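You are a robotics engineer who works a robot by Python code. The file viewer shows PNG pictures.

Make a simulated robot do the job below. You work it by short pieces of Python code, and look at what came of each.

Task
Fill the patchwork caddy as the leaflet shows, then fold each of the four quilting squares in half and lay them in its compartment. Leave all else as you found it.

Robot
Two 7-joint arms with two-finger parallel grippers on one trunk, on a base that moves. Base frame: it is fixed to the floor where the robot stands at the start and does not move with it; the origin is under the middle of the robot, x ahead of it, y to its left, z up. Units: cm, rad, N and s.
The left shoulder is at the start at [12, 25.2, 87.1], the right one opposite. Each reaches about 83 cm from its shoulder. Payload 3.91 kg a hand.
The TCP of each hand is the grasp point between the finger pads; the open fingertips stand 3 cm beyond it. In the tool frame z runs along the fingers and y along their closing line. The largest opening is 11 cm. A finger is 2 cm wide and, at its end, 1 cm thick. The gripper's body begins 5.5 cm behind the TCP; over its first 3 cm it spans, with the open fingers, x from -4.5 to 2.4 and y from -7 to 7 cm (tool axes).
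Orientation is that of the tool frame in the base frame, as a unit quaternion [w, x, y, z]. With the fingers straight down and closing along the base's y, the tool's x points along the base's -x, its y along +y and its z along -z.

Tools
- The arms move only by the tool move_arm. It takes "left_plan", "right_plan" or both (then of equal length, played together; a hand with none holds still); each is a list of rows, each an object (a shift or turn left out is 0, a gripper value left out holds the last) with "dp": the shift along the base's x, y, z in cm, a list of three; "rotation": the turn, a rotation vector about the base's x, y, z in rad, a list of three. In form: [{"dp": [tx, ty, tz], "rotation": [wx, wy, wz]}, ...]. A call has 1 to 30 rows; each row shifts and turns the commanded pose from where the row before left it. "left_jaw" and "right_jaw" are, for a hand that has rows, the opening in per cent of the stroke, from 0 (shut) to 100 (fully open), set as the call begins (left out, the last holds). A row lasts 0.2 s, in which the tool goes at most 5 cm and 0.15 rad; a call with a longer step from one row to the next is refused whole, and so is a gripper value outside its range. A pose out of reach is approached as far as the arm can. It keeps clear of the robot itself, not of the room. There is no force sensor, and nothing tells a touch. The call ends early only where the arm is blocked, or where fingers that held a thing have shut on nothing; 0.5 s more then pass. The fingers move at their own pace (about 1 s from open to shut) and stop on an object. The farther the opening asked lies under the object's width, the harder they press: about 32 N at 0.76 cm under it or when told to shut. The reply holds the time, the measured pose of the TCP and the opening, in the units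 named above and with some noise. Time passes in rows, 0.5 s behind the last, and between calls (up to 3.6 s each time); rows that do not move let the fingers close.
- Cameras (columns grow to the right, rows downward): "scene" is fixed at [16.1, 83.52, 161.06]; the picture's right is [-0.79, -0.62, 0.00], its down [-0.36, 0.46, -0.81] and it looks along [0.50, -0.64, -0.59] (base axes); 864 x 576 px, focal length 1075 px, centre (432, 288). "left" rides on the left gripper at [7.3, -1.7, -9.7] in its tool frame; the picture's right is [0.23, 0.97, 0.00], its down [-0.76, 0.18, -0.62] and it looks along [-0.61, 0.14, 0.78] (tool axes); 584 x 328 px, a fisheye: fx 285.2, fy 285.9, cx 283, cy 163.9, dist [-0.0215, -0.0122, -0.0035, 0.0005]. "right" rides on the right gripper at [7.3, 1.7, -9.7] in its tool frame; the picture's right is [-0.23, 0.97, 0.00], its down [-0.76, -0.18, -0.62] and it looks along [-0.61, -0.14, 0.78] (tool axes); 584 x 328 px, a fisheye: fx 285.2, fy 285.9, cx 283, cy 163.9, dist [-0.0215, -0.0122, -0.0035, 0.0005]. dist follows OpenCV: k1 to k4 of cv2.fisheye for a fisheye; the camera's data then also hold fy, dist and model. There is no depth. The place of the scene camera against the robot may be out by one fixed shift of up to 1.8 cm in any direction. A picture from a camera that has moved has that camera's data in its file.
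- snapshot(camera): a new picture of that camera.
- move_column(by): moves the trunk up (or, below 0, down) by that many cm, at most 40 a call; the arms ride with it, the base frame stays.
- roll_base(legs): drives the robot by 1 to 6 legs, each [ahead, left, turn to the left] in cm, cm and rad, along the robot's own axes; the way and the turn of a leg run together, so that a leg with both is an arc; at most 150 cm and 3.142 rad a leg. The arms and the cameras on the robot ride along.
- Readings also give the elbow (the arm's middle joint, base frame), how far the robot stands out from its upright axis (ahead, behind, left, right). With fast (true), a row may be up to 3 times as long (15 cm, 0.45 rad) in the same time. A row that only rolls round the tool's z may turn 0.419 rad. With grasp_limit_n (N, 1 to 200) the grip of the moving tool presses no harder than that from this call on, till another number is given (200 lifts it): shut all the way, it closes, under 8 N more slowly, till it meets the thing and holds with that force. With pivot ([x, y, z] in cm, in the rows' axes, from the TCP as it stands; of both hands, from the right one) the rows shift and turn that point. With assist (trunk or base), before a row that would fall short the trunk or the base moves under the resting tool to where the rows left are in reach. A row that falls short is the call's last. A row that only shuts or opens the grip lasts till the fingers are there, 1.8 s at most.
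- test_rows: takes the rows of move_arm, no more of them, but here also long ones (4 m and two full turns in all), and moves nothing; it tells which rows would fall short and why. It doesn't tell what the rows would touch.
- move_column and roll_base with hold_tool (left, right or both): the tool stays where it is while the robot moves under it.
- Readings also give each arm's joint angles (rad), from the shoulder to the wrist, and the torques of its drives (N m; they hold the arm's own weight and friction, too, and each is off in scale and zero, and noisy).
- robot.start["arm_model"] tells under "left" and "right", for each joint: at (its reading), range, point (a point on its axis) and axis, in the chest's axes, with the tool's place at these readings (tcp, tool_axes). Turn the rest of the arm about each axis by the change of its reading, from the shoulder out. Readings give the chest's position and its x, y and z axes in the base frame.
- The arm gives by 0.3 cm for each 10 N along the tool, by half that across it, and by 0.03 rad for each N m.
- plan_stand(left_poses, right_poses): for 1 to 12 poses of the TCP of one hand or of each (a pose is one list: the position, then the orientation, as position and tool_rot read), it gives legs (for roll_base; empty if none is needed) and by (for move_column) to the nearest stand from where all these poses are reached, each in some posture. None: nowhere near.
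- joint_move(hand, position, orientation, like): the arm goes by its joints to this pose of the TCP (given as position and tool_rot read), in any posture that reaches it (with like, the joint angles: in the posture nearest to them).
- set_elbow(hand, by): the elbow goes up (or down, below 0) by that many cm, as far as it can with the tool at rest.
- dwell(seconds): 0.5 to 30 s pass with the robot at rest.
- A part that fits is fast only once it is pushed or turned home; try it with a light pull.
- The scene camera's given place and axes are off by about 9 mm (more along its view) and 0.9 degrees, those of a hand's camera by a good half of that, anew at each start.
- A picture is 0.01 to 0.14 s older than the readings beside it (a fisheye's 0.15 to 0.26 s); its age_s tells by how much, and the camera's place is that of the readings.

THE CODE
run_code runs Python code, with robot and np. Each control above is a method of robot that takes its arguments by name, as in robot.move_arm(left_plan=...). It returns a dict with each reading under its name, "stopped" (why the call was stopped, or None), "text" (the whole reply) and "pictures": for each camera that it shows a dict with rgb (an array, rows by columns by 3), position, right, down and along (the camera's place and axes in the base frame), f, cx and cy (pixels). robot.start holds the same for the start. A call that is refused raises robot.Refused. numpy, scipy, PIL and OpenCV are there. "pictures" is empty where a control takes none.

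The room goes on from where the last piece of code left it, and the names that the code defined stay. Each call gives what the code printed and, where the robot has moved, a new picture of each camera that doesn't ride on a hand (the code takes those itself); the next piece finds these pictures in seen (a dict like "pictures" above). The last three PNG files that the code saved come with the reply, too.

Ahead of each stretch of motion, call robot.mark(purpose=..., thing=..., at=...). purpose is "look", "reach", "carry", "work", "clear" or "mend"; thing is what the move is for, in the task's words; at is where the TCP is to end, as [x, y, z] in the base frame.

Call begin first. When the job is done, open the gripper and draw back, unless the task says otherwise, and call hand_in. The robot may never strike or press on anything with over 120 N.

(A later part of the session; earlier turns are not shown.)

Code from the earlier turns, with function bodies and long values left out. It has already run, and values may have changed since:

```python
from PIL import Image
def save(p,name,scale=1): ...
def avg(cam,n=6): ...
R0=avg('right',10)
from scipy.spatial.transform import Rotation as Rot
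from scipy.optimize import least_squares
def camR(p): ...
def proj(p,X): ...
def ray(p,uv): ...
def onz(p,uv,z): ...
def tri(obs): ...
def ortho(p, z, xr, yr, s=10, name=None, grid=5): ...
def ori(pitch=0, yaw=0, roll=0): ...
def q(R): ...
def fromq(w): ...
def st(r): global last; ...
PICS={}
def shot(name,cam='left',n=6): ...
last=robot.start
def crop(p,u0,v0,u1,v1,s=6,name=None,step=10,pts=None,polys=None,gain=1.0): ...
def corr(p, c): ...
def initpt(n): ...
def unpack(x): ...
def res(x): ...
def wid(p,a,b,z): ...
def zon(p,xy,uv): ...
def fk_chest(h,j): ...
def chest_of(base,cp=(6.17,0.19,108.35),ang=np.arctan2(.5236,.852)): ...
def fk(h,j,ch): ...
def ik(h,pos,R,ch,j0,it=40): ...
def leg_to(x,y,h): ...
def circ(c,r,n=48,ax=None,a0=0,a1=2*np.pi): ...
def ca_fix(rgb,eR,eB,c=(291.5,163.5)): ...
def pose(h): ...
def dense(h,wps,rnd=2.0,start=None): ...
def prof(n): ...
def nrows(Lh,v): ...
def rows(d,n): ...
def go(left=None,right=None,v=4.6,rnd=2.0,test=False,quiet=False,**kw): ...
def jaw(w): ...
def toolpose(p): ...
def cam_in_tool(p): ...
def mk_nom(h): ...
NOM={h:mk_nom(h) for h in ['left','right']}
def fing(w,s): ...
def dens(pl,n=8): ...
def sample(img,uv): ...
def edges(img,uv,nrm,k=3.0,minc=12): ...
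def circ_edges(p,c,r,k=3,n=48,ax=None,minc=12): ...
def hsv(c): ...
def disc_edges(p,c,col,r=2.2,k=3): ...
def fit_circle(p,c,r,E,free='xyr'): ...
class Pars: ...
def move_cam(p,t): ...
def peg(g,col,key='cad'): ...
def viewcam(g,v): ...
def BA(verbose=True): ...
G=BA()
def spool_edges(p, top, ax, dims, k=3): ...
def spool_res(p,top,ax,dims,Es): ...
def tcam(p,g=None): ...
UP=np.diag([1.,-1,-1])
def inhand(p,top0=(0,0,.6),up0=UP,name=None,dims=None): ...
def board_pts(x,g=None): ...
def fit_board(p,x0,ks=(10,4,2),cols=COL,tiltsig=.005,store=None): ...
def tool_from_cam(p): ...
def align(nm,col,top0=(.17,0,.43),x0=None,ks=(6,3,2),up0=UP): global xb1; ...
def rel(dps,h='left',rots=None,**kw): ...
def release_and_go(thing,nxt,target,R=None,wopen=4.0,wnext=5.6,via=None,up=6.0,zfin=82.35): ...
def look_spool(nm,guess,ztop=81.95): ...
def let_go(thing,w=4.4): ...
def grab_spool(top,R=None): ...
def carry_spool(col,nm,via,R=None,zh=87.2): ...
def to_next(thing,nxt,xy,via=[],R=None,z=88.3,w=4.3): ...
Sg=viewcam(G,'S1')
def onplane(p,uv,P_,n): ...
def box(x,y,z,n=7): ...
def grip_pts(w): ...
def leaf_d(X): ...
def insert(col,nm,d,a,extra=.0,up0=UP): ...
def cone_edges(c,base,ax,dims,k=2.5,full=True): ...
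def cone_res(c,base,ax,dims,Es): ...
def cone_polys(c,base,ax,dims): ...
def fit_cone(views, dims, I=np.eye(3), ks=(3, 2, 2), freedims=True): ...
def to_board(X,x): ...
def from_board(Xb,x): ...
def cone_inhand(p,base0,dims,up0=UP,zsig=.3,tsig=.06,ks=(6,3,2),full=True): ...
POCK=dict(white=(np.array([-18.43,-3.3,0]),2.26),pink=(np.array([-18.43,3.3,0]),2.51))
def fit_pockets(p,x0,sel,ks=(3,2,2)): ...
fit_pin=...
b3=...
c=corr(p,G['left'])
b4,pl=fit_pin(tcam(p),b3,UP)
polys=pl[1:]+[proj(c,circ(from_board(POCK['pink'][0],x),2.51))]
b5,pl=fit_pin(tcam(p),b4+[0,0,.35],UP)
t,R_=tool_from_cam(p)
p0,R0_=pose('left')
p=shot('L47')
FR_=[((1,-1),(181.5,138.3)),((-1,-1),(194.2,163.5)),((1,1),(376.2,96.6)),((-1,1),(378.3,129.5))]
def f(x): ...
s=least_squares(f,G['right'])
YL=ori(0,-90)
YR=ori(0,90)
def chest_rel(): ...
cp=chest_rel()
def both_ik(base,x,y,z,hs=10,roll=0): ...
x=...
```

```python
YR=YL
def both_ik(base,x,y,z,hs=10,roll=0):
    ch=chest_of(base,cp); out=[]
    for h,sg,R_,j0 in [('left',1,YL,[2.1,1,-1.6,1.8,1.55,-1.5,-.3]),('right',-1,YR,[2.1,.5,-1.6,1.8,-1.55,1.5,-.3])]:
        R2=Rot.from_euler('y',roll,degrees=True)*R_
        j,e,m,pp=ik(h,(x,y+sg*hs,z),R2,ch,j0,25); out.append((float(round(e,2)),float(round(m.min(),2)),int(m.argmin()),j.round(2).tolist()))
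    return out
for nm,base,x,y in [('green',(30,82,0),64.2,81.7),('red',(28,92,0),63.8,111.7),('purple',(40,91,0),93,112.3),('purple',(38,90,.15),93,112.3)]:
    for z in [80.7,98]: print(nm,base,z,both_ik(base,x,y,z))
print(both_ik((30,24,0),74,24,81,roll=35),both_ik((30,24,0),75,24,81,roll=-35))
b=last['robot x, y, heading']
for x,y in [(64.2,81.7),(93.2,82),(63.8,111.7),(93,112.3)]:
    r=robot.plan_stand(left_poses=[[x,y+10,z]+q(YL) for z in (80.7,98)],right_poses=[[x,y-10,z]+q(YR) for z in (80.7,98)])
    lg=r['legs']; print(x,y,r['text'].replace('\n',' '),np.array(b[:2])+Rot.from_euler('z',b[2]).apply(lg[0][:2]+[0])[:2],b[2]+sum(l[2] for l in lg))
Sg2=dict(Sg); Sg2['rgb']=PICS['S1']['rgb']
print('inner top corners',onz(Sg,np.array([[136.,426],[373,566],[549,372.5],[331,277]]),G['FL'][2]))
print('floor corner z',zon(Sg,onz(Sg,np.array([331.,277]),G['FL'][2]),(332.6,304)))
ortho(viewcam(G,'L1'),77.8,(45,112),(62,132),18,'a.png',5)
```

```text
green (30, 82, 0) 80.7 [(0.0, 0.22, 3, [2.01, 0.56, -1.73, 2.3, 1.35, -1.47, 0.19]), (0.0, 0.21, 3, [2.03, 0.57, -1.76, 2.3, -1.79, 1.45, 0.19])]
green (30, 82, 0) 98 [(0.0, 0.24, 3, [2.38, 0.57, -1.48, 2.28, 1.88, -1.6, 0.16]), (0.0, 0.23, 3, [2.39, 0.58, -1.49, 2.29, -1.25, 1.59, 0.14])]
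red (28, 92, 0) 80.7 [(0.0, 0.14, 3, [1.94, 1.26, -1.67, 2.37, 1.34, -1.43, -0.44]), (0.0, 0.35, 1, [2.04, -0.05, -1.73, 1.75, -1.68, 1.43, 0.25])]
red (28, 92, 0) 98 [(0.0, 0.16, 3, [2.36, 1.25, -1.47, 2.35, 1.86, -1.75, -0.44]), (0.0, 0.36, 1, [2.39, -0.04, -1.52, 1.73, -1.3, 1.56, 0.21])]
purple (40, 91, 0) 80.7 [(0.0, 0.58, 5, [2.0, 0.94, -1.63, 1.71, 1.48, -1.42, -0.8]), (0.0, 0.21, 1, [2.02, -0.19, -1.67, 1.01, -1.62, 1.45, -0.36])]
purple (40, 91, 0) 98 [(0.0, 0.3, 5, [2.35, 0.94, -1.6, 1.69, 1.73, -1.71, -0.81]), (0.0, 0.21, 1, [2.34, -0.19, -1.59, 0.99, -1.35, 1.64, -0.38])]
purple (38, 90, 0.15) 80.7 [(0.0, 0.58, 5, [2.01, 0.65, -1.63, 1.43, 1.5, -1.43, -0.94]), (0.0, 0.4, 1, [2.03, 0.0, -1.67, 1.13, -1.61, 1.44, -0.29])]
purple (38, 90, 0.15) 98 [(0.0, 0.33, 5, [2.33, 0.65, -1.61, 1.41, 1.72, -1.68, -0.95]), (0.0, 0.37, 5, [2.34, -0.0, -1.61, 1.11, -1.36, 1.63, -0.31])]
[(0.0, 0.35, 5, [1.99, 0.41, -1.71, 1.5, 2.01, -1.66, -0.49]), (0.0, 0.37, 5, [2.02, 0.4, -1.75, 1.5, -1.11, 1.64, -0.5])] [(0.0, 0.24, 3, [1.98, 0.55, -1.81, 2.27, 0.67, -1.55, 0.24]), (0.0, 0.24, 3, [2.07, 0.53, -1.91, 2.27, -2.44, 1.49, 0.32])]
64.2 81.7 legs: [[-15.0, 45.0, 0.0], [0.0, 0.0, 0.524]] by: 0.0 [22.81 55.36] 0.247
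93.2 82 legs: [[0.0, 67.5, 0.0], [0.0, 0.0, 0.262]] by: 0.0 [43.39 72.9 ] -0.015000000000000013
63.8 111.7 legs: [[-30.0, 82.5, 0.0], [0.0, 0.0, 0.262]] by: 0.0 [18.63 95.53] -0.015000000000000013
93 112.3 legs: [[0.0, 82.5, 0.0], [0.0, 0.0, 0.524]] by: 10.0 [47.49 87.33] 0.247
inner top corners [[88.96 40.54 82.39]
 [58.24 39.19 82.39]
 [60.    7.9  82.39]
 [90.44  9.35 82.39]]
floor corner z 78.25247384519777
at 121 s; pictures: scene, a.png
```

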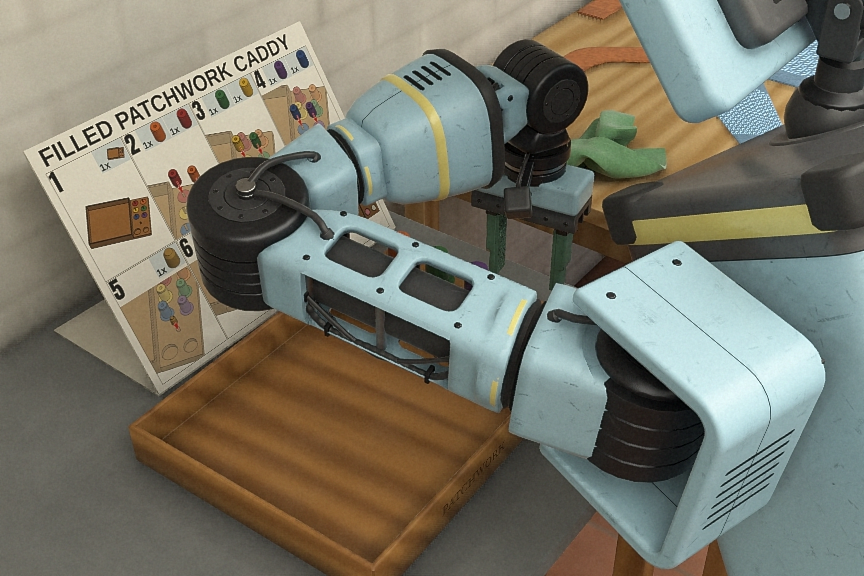

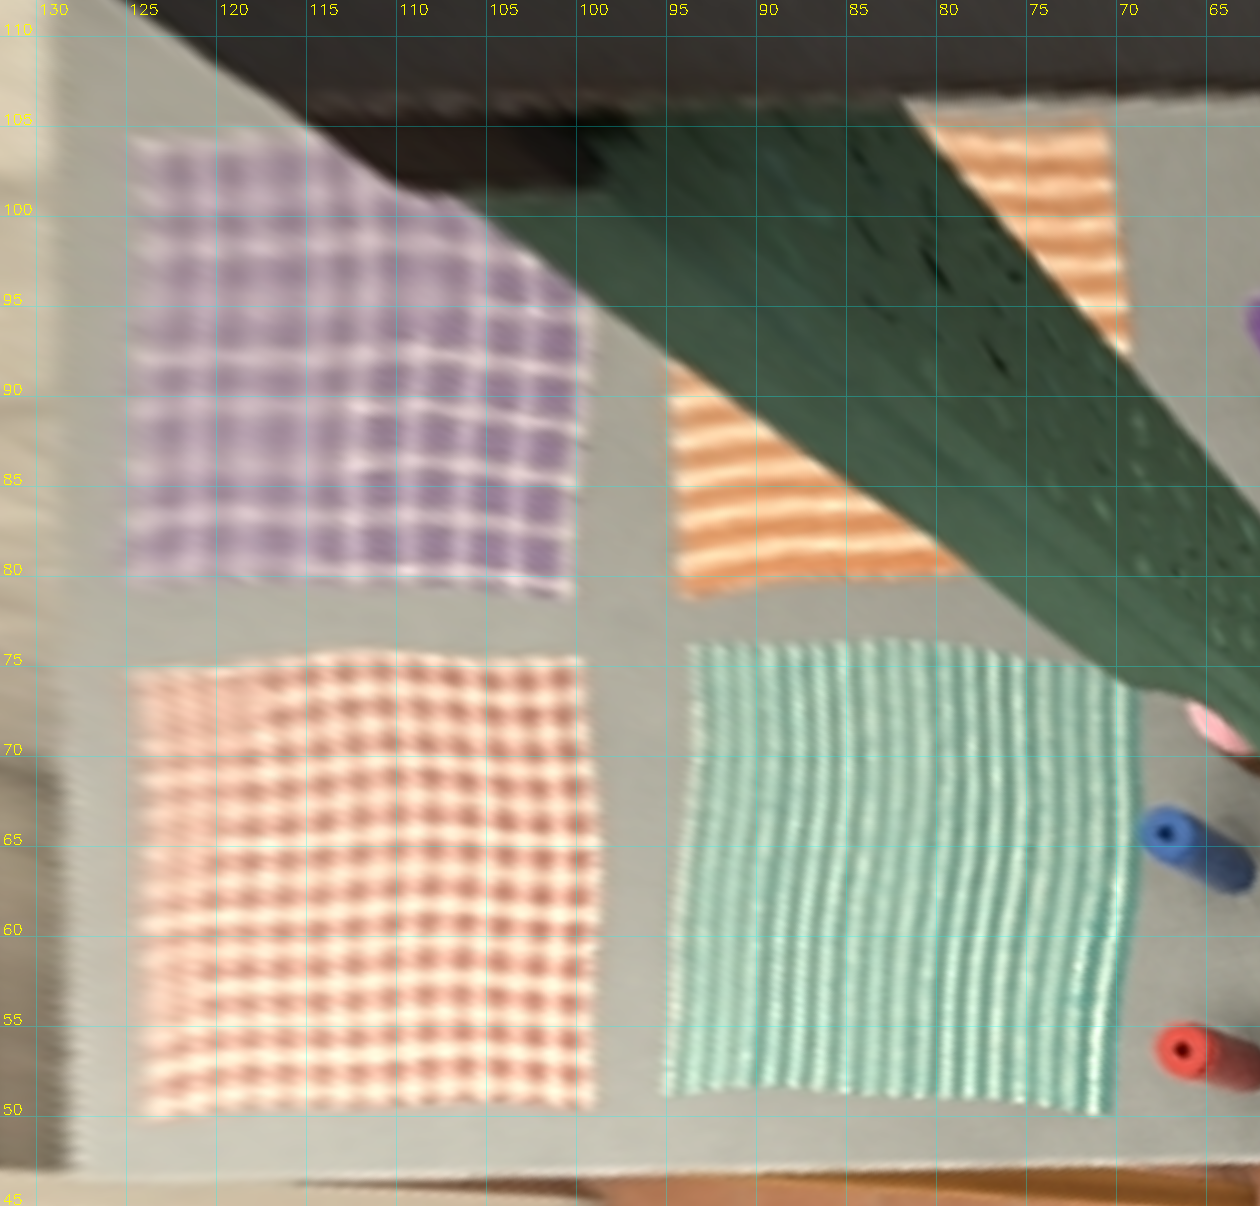

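```python
def arc_pts(b,lg,n=12):
    out=[]
    for s in np.linspace(0,1,n+1)[1:]:
        t=lg[2]*s; Vm=np.eye(2) if abs(t)<1e-6 else np.array([[np.sin(t)/t,-(1-np.cos(t))/t],[(1-np.cos(t))/t,np.sin(t)/t]])
        d=Vm@(np.array(lg[:2])*s); d=Rot.from_euler('z',b[2]).apply([d[0],d[1],0]); out.append((b[0]+d[0],b[1]+d[1],b[2]+t))
    return out
b=last['robot x, y, heading']; lg=leg_to(28.5,82,0); print(lg)
cl=[Rot.from_euler('z',-p_[2]).apply([52-p_[0],-7-p_[1],0])[:2] for p_ in arc_pts(b,lg)]; print(np.array(cl[:6]))
if all(c_[0]>29.7 or c_[1]<-30 for c_ in cl):
    robot.mark(purpose='reach',thing='green quilting square',at=[64,92,80.7])
    r=robot.roll_base(legs=[lg]); st(r)
    pL=shot('L48'); pR=shot('R48','right'); S=shot('S48','scene')
    a=ortho(corr(pL,G['left']),77.8,(42,112),(55,135),11,grid=5); b_=ortho(corr(pR,G['right']),77.8,(42,112),(35,115),11,grid=5)
    Image.fromarray(np.hstack([a,b_])).save('a.png')
```

```text
[-6.706011122323096, 74.05048456986607, 0.277]
[[ 30.45 -13.87]
 [ 30.61 -20.74]
 [ 30.61 -27.62]
 [ 30.45 -34.5 ]
 [ 30.14 -41.37]
 [ 29.66 -48.23]]
t 127.8 stopped None
left [65.27, 90.2, 96.06] [0.001, 0.531, 0.847, -0.001] w 5.71 j [2.244, 0.56, -1.436, 2.197, 1.772, -1.669, 0.531] elb [64.78, 120.9, 111.41]
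right [69.37, 55.89, 111.01] [0.001, 0.0, 1.0, -0.001] w 11.0 j [2.623, 0.908, -1.461, 1.958, -1.073, 1.904, -1.986] elb [55.49, 30.9, 118.6]
base [27.93, 80.7, -0.002] chest [33.72, 80.38, 108.4] [0.8522, 0.0029, -0.5232] out [46.0, 31.0, 47.0, 57.0] [-33.7, 17.7]
at 128 s; pictures: scene, a.png
```

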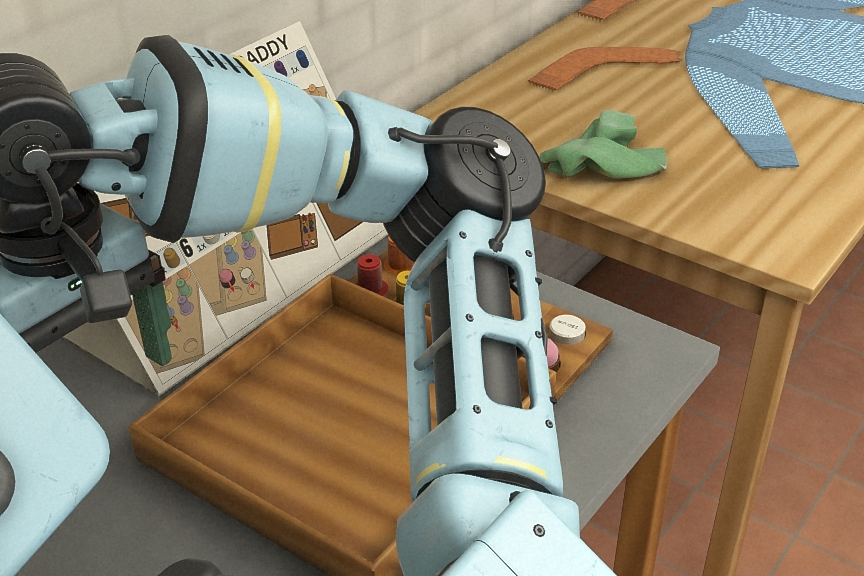

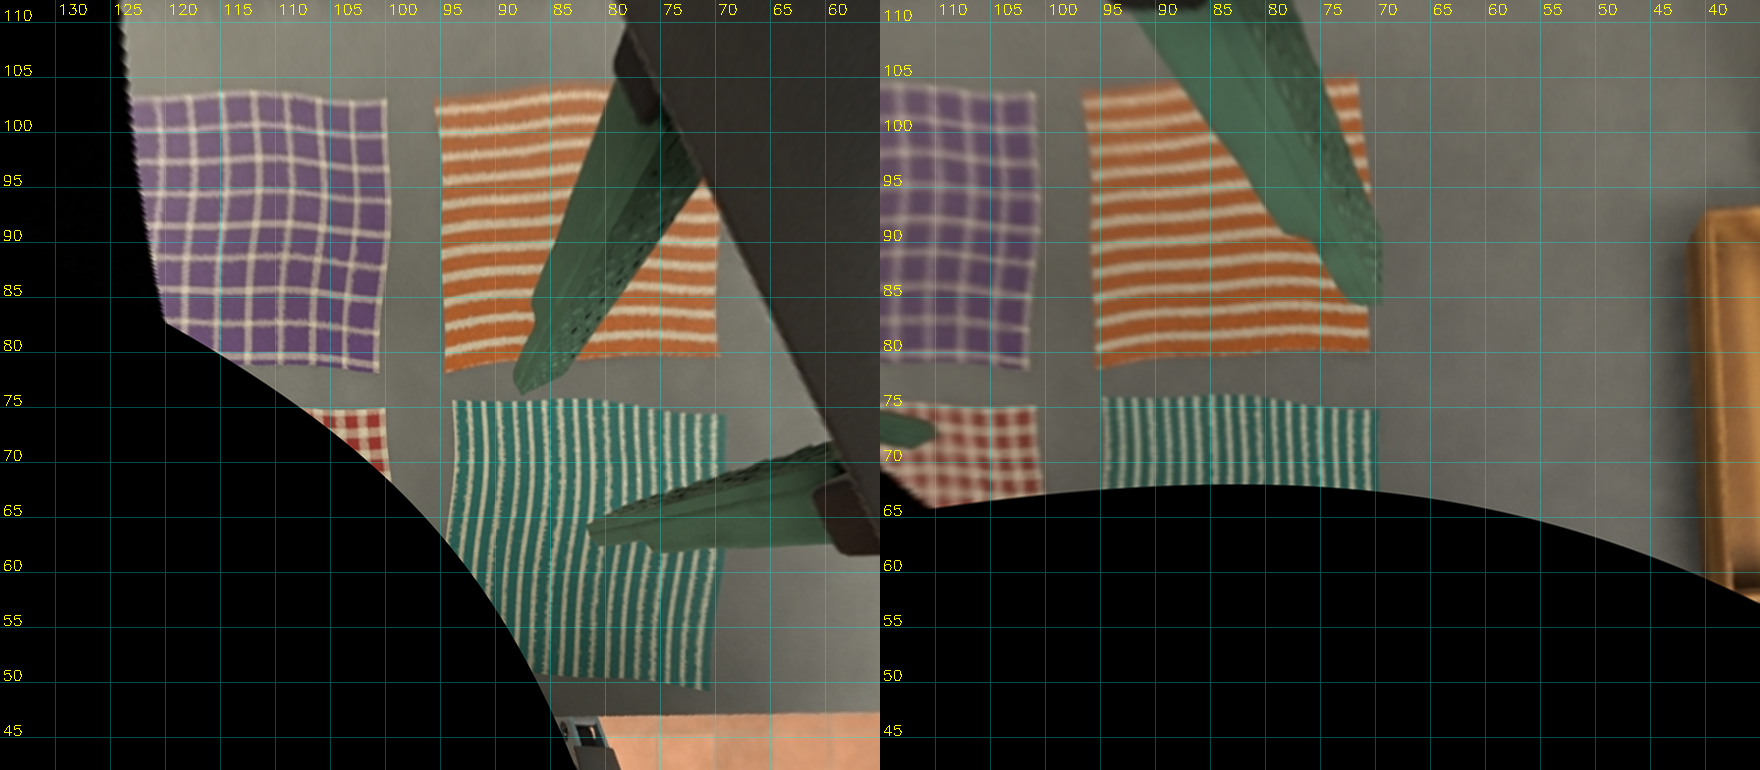

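```python
RG=ori(0,-93.4)
wl=[((63.2,92,86),RG)]; wr=[((63.5,68,93),ori(0,-75)),((62,72,86),RG)]
if 'every row' in go(left=wl,right=wr,test=True):
    go(left=wl,right=wr,left_jaw=jaw(5),right_jaw=jaw(5))
    pL=shot('L49'); pR=shot('R49','right')
    a=ortho(corr(pL,G['left']),77.9,(45,82),(64,100),24,grid=2.5); b_=ortho(corr(pR,G['right']),77.9,(45,82),(55,85),24,grid=2.5)
    Image.fromarray(np.hstack([a,b_])).save('a.png')
    Image.fromarray(np.vstack([crop(pL,0,0,584,270,2.5,step=0),crop(pR,0,0,584,270,2.5,step=0)])).save('b.png')
    print(last['left_joint torques'],last['right_joint torques'])
```

```text
16 rows: every row is in reach
t 131.4 stopped None
left [63.24, 92.03, 85.95] [0.0, 0.727, 0.687, -0.001] w 5.0 j [2.056, 0.632, -1.59, 2.321, 1.494, -1.562, 0.061] elb [63.89, 122.9, 105.39]
right [61.93, 72.09, 85.96] [0.001, 0.727, 0.686, 0.002] w 5.02 j [2.372, 0.468, -1.895, 2.313, -1.548, 1.267, 0.297] elb [65.78, 42.79, 114.1]
base [27.92, 80.71, -0.002] chest [33.74, 80.4, 108.38] [0.8521, 0.0029, -0.5234] out [44.0, 31.0, 49.0, 45.0] [-33.7, 17.7]
[13.58, 1.33, 7.84, -0.89, -0.02, -0.15, 0.03] [13.46, 1.24, 7.14, -0.14, -0.04, 0.01, -0.06]
at 131 s; pictures: scene, a.png, b.png
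```

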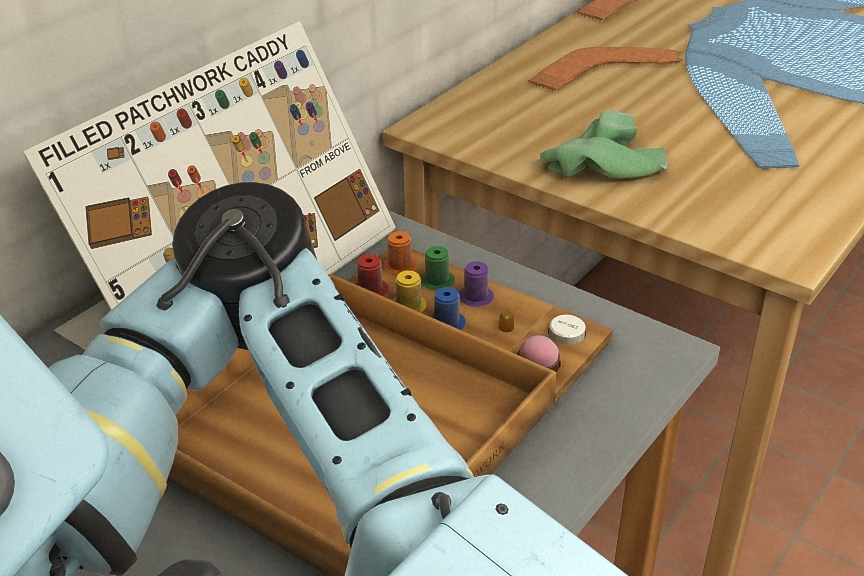

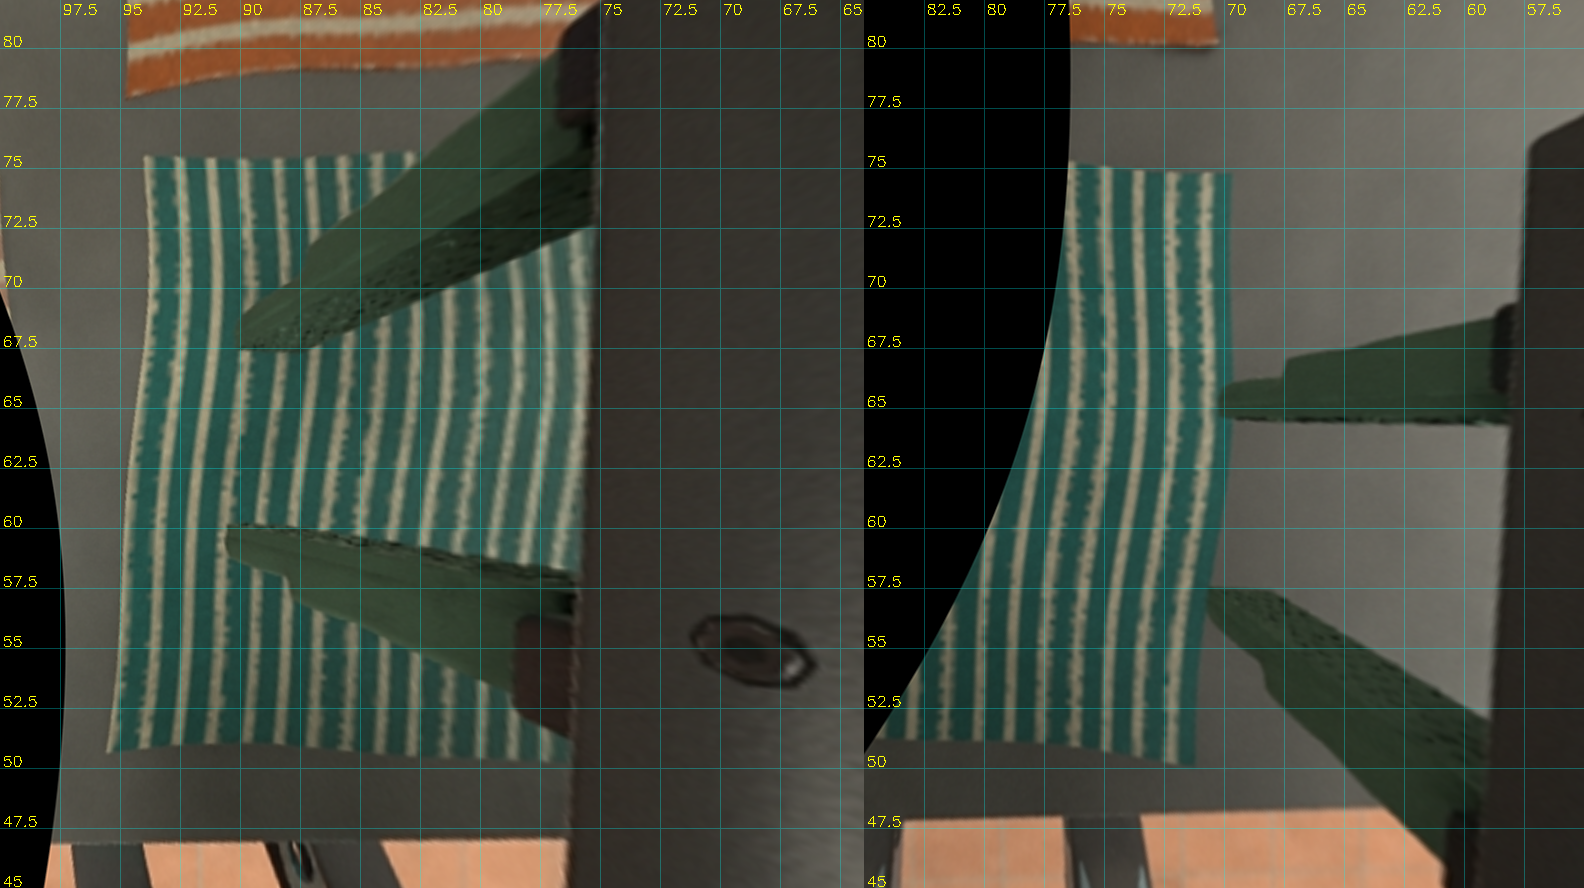

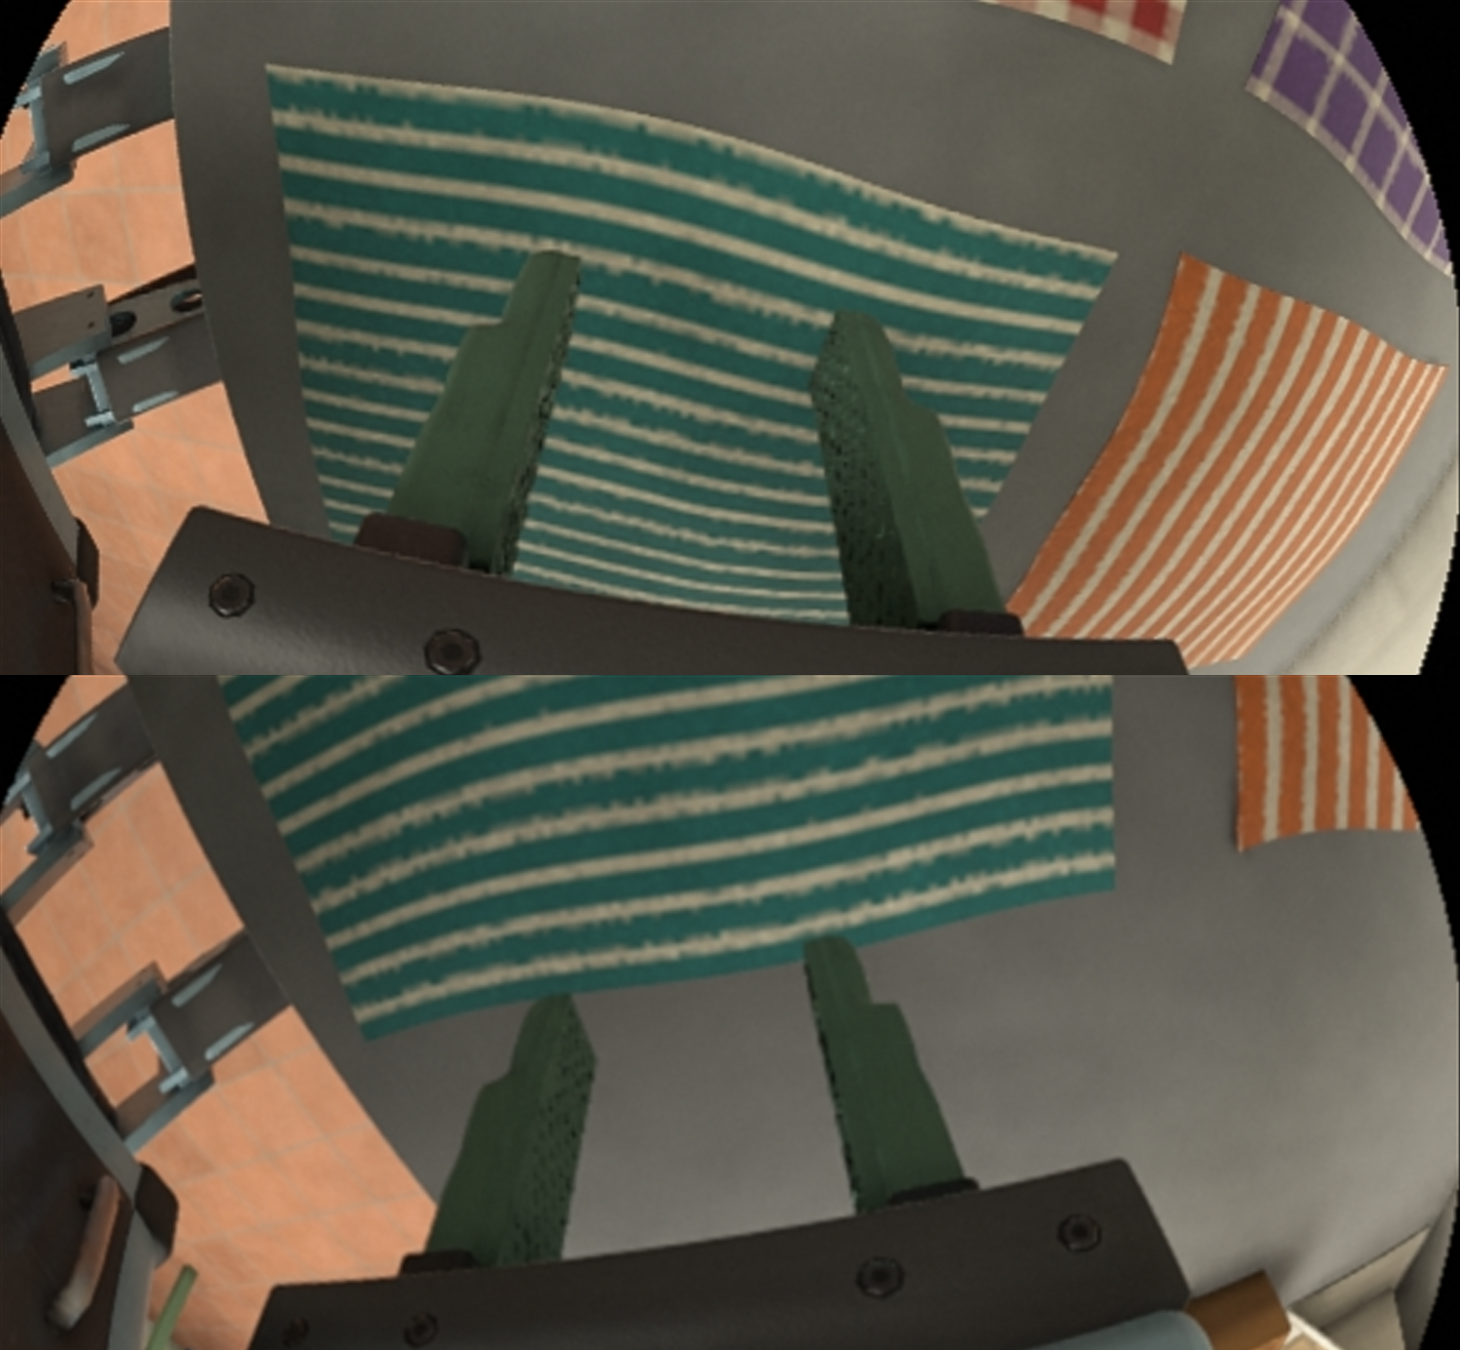

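```python
def both(dl,dr,rl=None,rr=None,**kw):
    def mk(d,r_): 
        pl=[{'dp':[float(x) for x in a]} for a in d]
        if r_ is not None:
            for a,b in zip(pl,r_): a['rotation']=[float(x) for x in b]
        return pl
    r=robot.move_arm(left_plan=mk(dl,rl),right_plan=mk(dr,rr),**kw); st(r); print('torq',r['left_joint torques'],r['right_joint torques']); return r
def touch(tl,tr):
    out=[]
    for h,t in [('left',tl),('right',tr)]:
        d=np.array(t)-pose(h)[0]; rest=d[2]+1.0
        out.append([[d[0]*.6,d[1]*.6,rest*.5],[d[0]*.4,d[1]*.4,rest*.5],[0,0,-.6],[0,0,-.4]])
    r=both(*out); print('held back',r['left_position'][2]-tl[2],r['right_position'][2]-tr[2]); return r
def pair(nm,name='b.png'):
    pL=shot('L'+nm,n=3); pR=shot('R'+nm,'right',n=3)
    Image.fromarray(np.vstack([crop(pL,20,0,564,260,2.6,step=0,gain=1.25),crop(pR,20,0,564,260,2.6,step=0,gain=1.25)])).save(name); return pL,pR
r=touch((63.2,91.9,80.8),(62.5,72.7,80.8))
pL,pR=pair('50')
```

```text
t 132.5 stopped None
left [63.22, 91.89, 80.97] [0.001, 0.729, 0.685, -0.001] w 5.0 j [1.957, 0.623, -1.669, 2.292, 1.344, -1.513, 0.044] elb [63.6, 122.71, 102.29]
right [62.54, 72.66, 80.98] [0.001, 0.727, 0.687, 0.002] w 5.02 j [2.264, 0.429, -1.969, 2.255, -1.691, 1.227, 0.311] elb [66.8, 44.01, 110.6]
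base [27.92, 80.71, -0.002] chest [33.7, 80.4, 108.39] [0.8523, 0.0029, -0.5231] out [44.0, 31.0, 49.0, 44.0] [-33.7, 17.7]
torq [12.52, 1.15, 6.76, -0.42, 0.09, 0.13, -0.05] [12.61, 0.03, 6.26, 0.01, -0.16, -0.21, 0.01]
held back 0.1700000000000017 0.18000000000000682
at 132 s; pictures: scene, b.png
```

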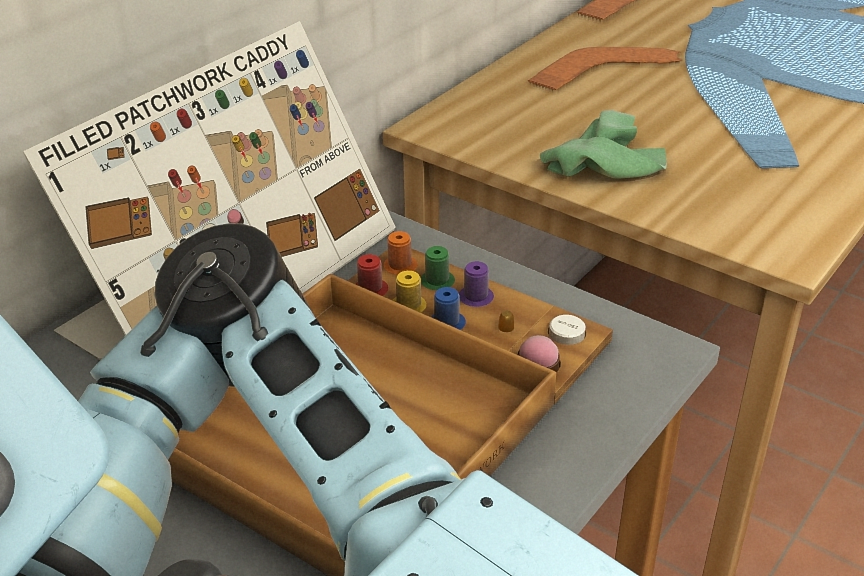

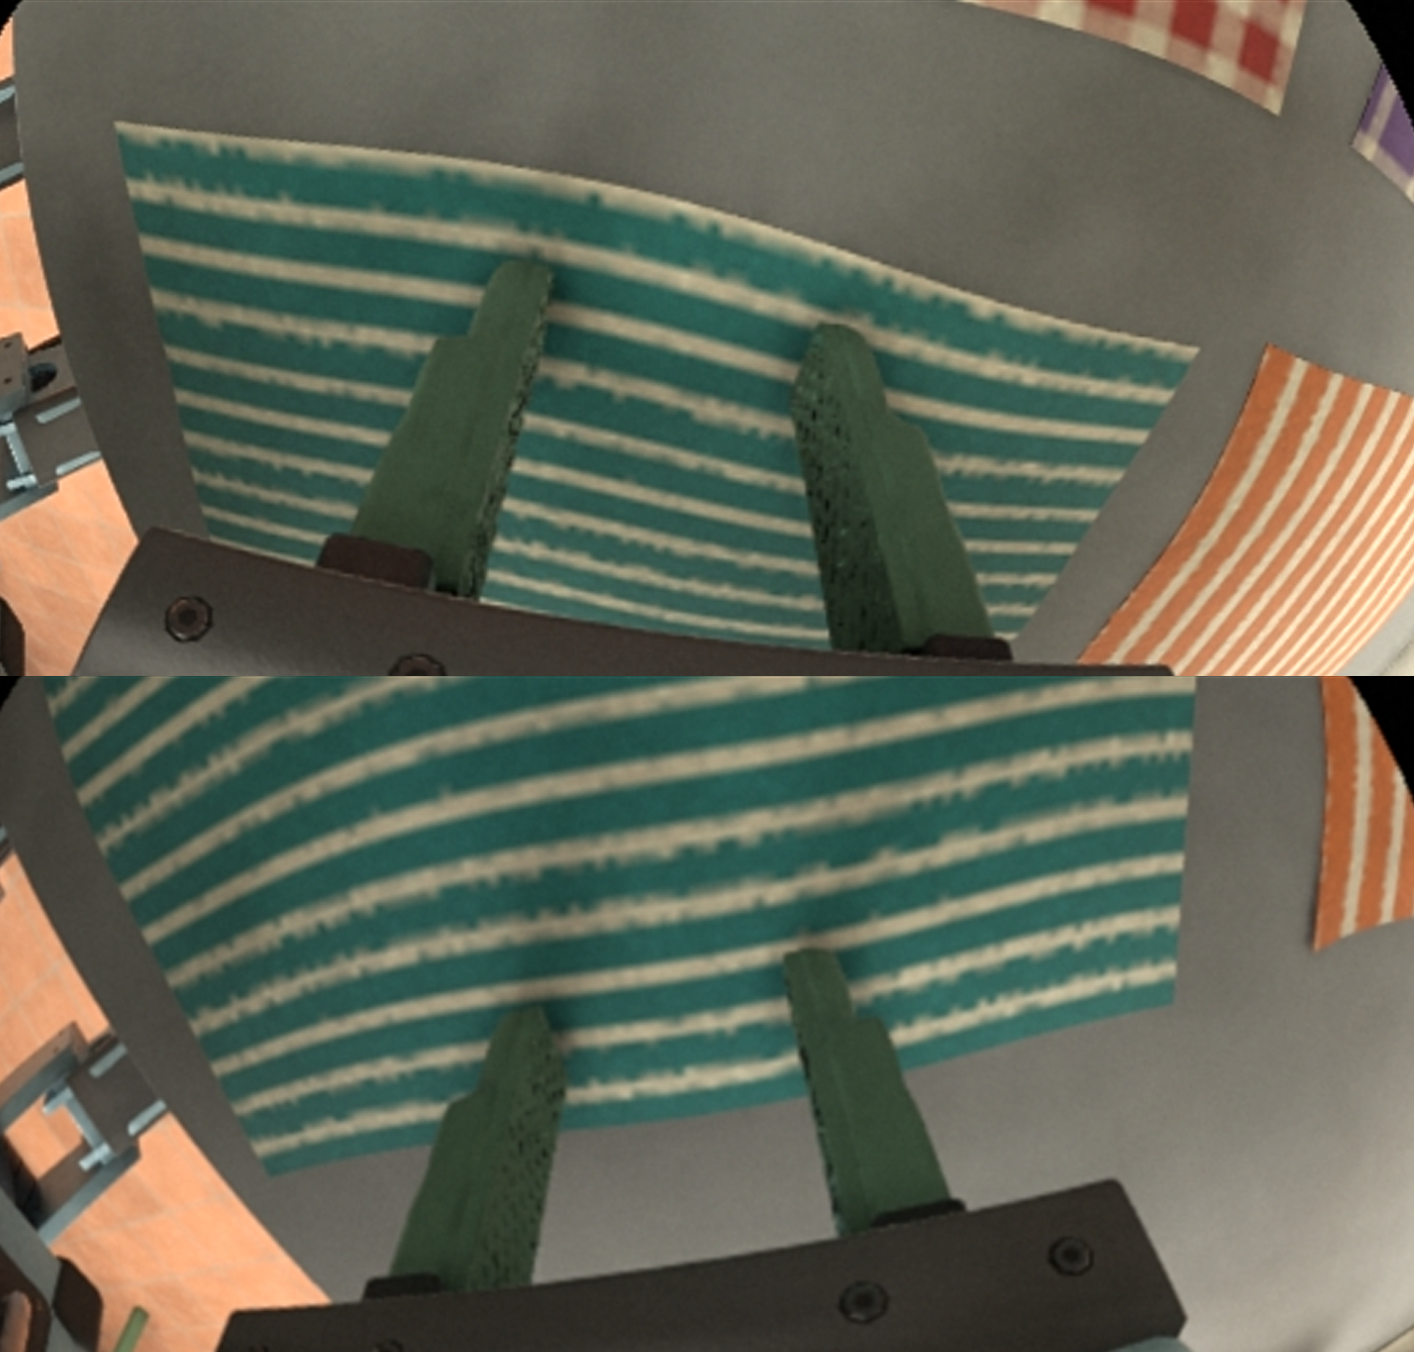

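```python
robot.mark(purpose='work',thing='green quilting square',at=[63.2,91.9,97])
r=robot.move_arm(left_plan=[{}],right_plan=[{}],left_jaw=0,right_jaw=0,grasp_limit_n=7.5); st(r)
pL,pR=pair('51')
```

```text
t 136.7 stopped None
left [63.24, 91.86, 80.97] [0.001, 0.728, 0.685, 0.001] w 0.24 j [1.955, 0.621, -1.665, 2.292, 1.34, -1.517, 0.047] elb [63.61, 122.6, 102.3]
right [62.49, 72.68, 80.99] [-0.001, 0.728, 0.685, 0.002] w 0.24 j [2.26, 0.431, -1.965, 2.257, -1.691, 1.229, 0.316] elb [66.81, 43.92, 110.5]
base [27.92, 80.71, -0.002] chest [33.72, 80.4, 108.38] [0.8521, 0.0028, -0.5233] out [45.0, 31.0, 49.0, 44.0] [-33.7, 17.7]
at 137 s; pictures: scene, b.png
```

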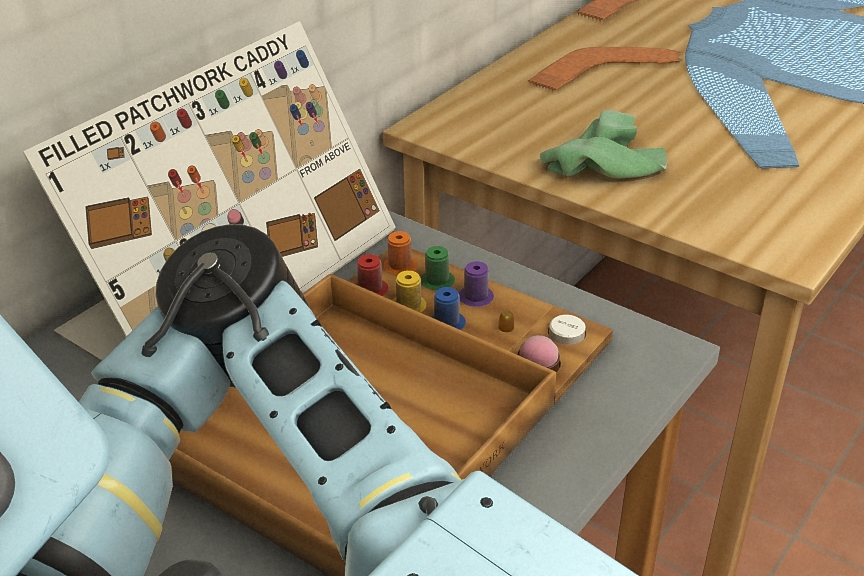

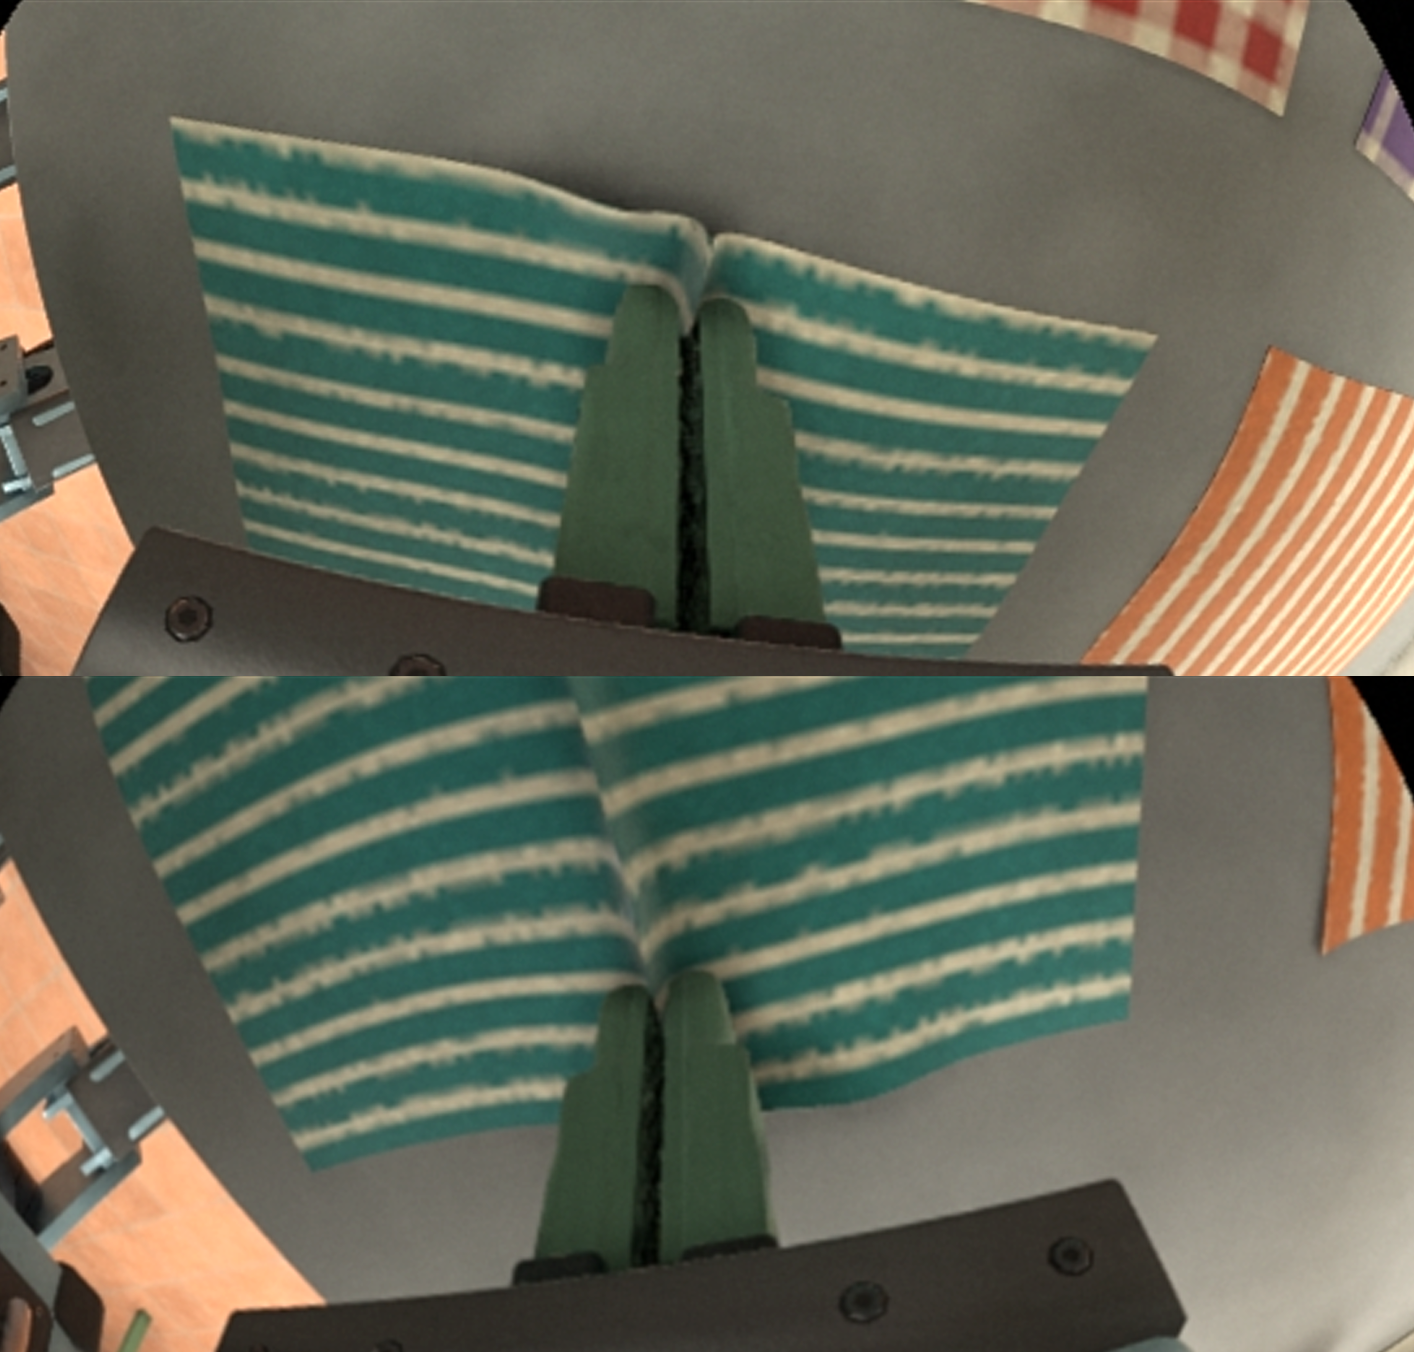

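```python
a=ortho(corr(pL,G['left']),77.9,(48,78),(80,100),24,grid=2.5); b_=ortho(corr(pR,G['right']),77.9,(48,78),(64,84),24,grid=2.5)
Image.fromarray(np.hstack([a,b_])).save('a.png')
d=[[0,0,z] for z in [.5,1,1.5,2,2,2,2,2,2,1.5,1,.5]]
r=both(d,d,grasp_limit_n=20)
pL,pR=pair('52')
```

```text
t 139.6 stopped None
left [63.17, 91.85, 98.84] [-0.001, 0.728, 0.685, 0.002] w 0.24 j [2.29, 0.606, -1.368, 2.262, 1.868, -1.712, 0.056] elb [63.8, 122.19, 112.69]
right [62.57, 72.67, 98.87] [-0.002, 0.727, 0.686, 0.002] w 0.22 j [2.576, 0.504, -1.651, 2.224, -1.169, 1.443, 0.168] elb [63.21, 41.8, 120.48]
base [27.92, 80.71, -0.002] chest [33.76, 80.41, 108.32] [0.8518, 0.0029, -0.5239] out [43.0, 31.0, 49.0, 45.0] [-33.7, 17.7]
torq [12.83, 0.54, 7.68, -3.32, -0.2, -0.19, 0.04] [12.8, 0.32, 6.87, -2.52, -0.08, 0.0, 0.02]
at 141 s; pictures: scene, a.png, b.png
```

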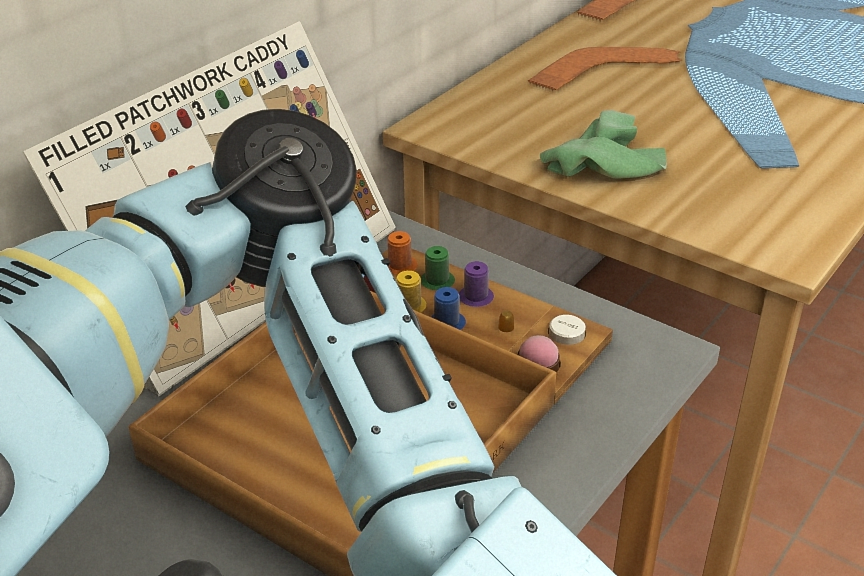

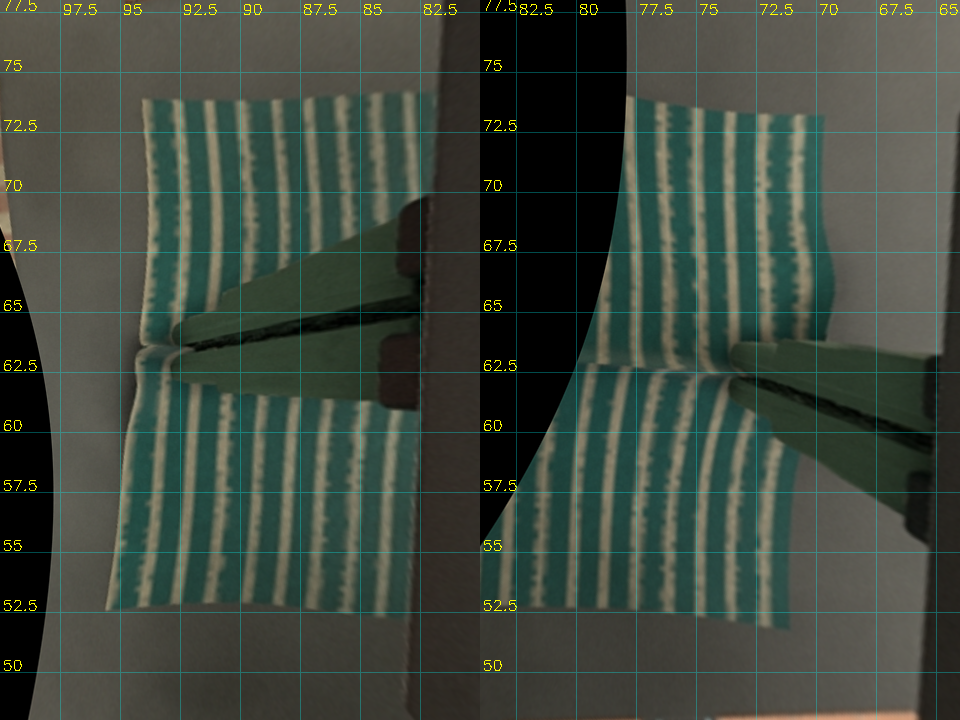

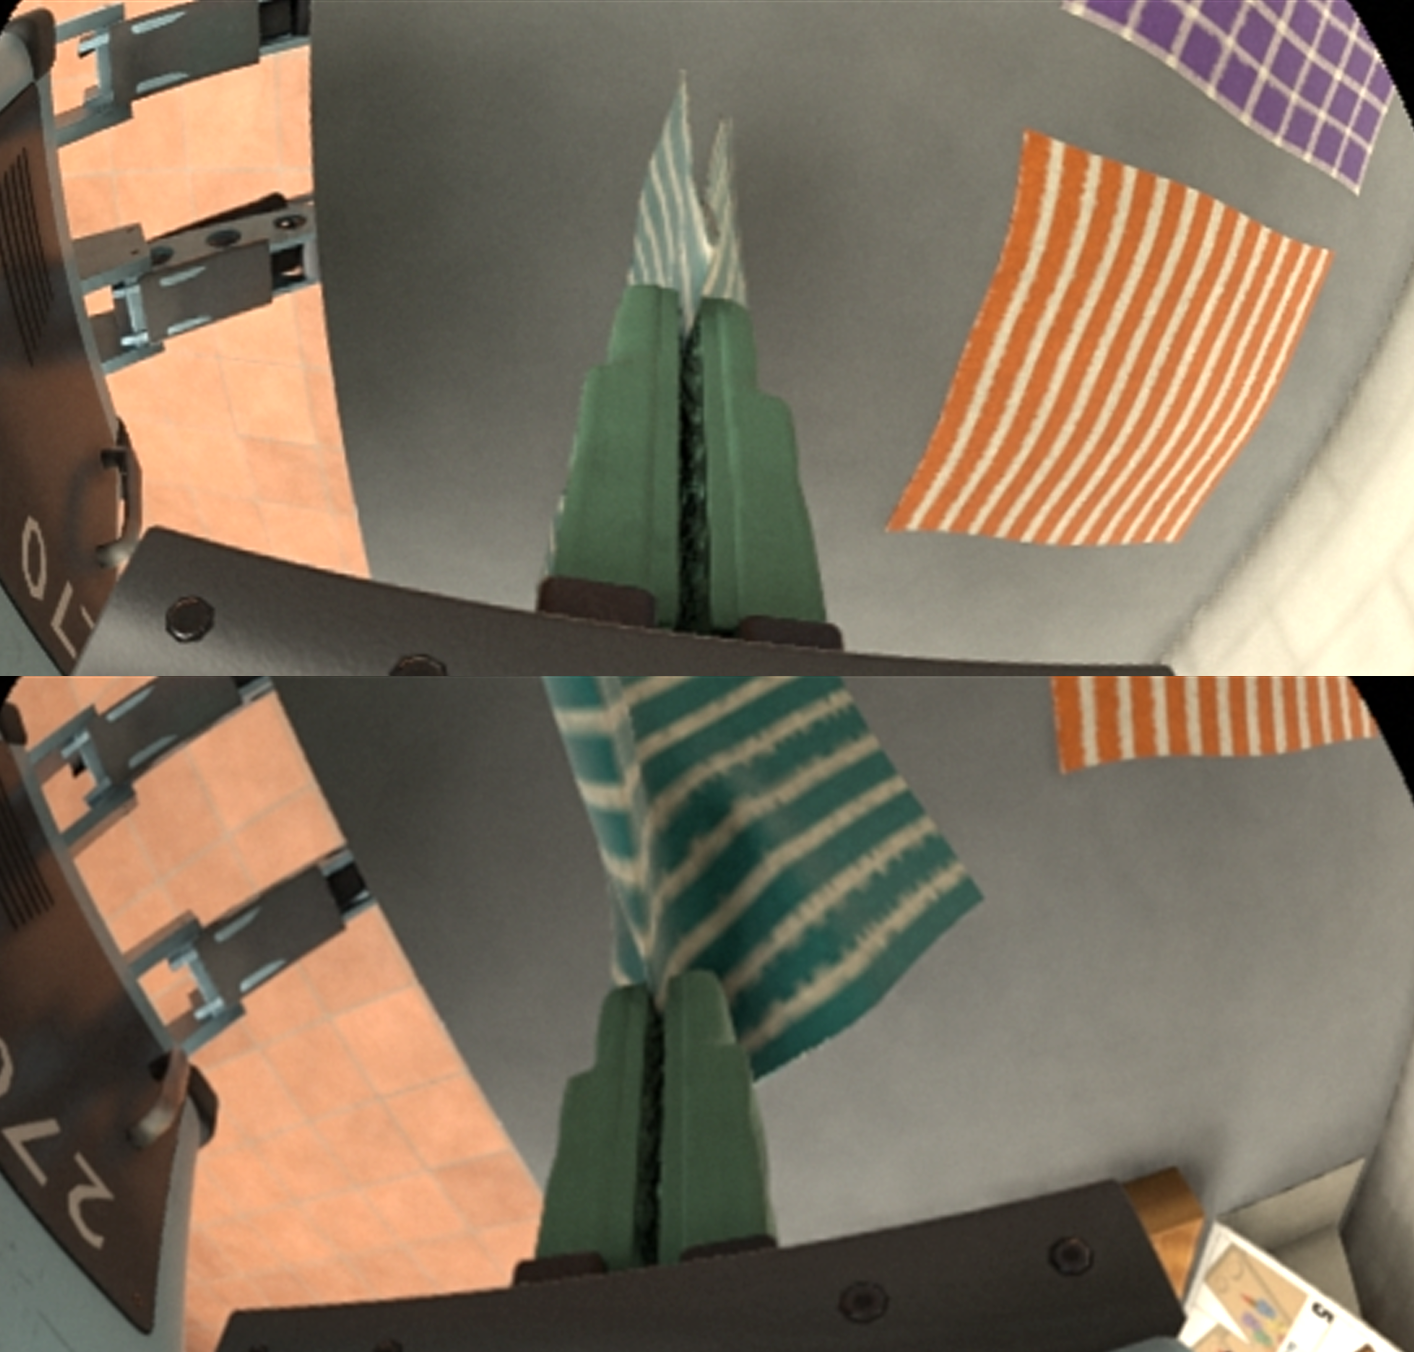

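```python
pL,pR=pair('53')
def at_dist(c,uv,P_,d):
    r_=ray(c,np.array(uv,float)); o=c['position']-P_; b=o@r_; t=-b+np.sqrt(max(b*b-(o@o-d*d),0)); return c['position']+t*r_-P_
cR=corr(PICS['R52'],G['right']); cL=corr(PICS['L52'],G['left'])
tipR=pose('right')[0]-[0,0,3]; tipL=pose('left')[0]-[0,0,3]
print(at_dist(cR,(398,85),tipR,11.1),at_dist(cL,(282.7,27),tipL,11.2),at_dist(cL,(299,45),tipL,10.9))
```

```text
[ 8.99 -1.97 -6.2 ] [ -0.33   3.12 -10.75] [  1.23   1.86 -10.67]
at 141 s; pictures: b.png
```

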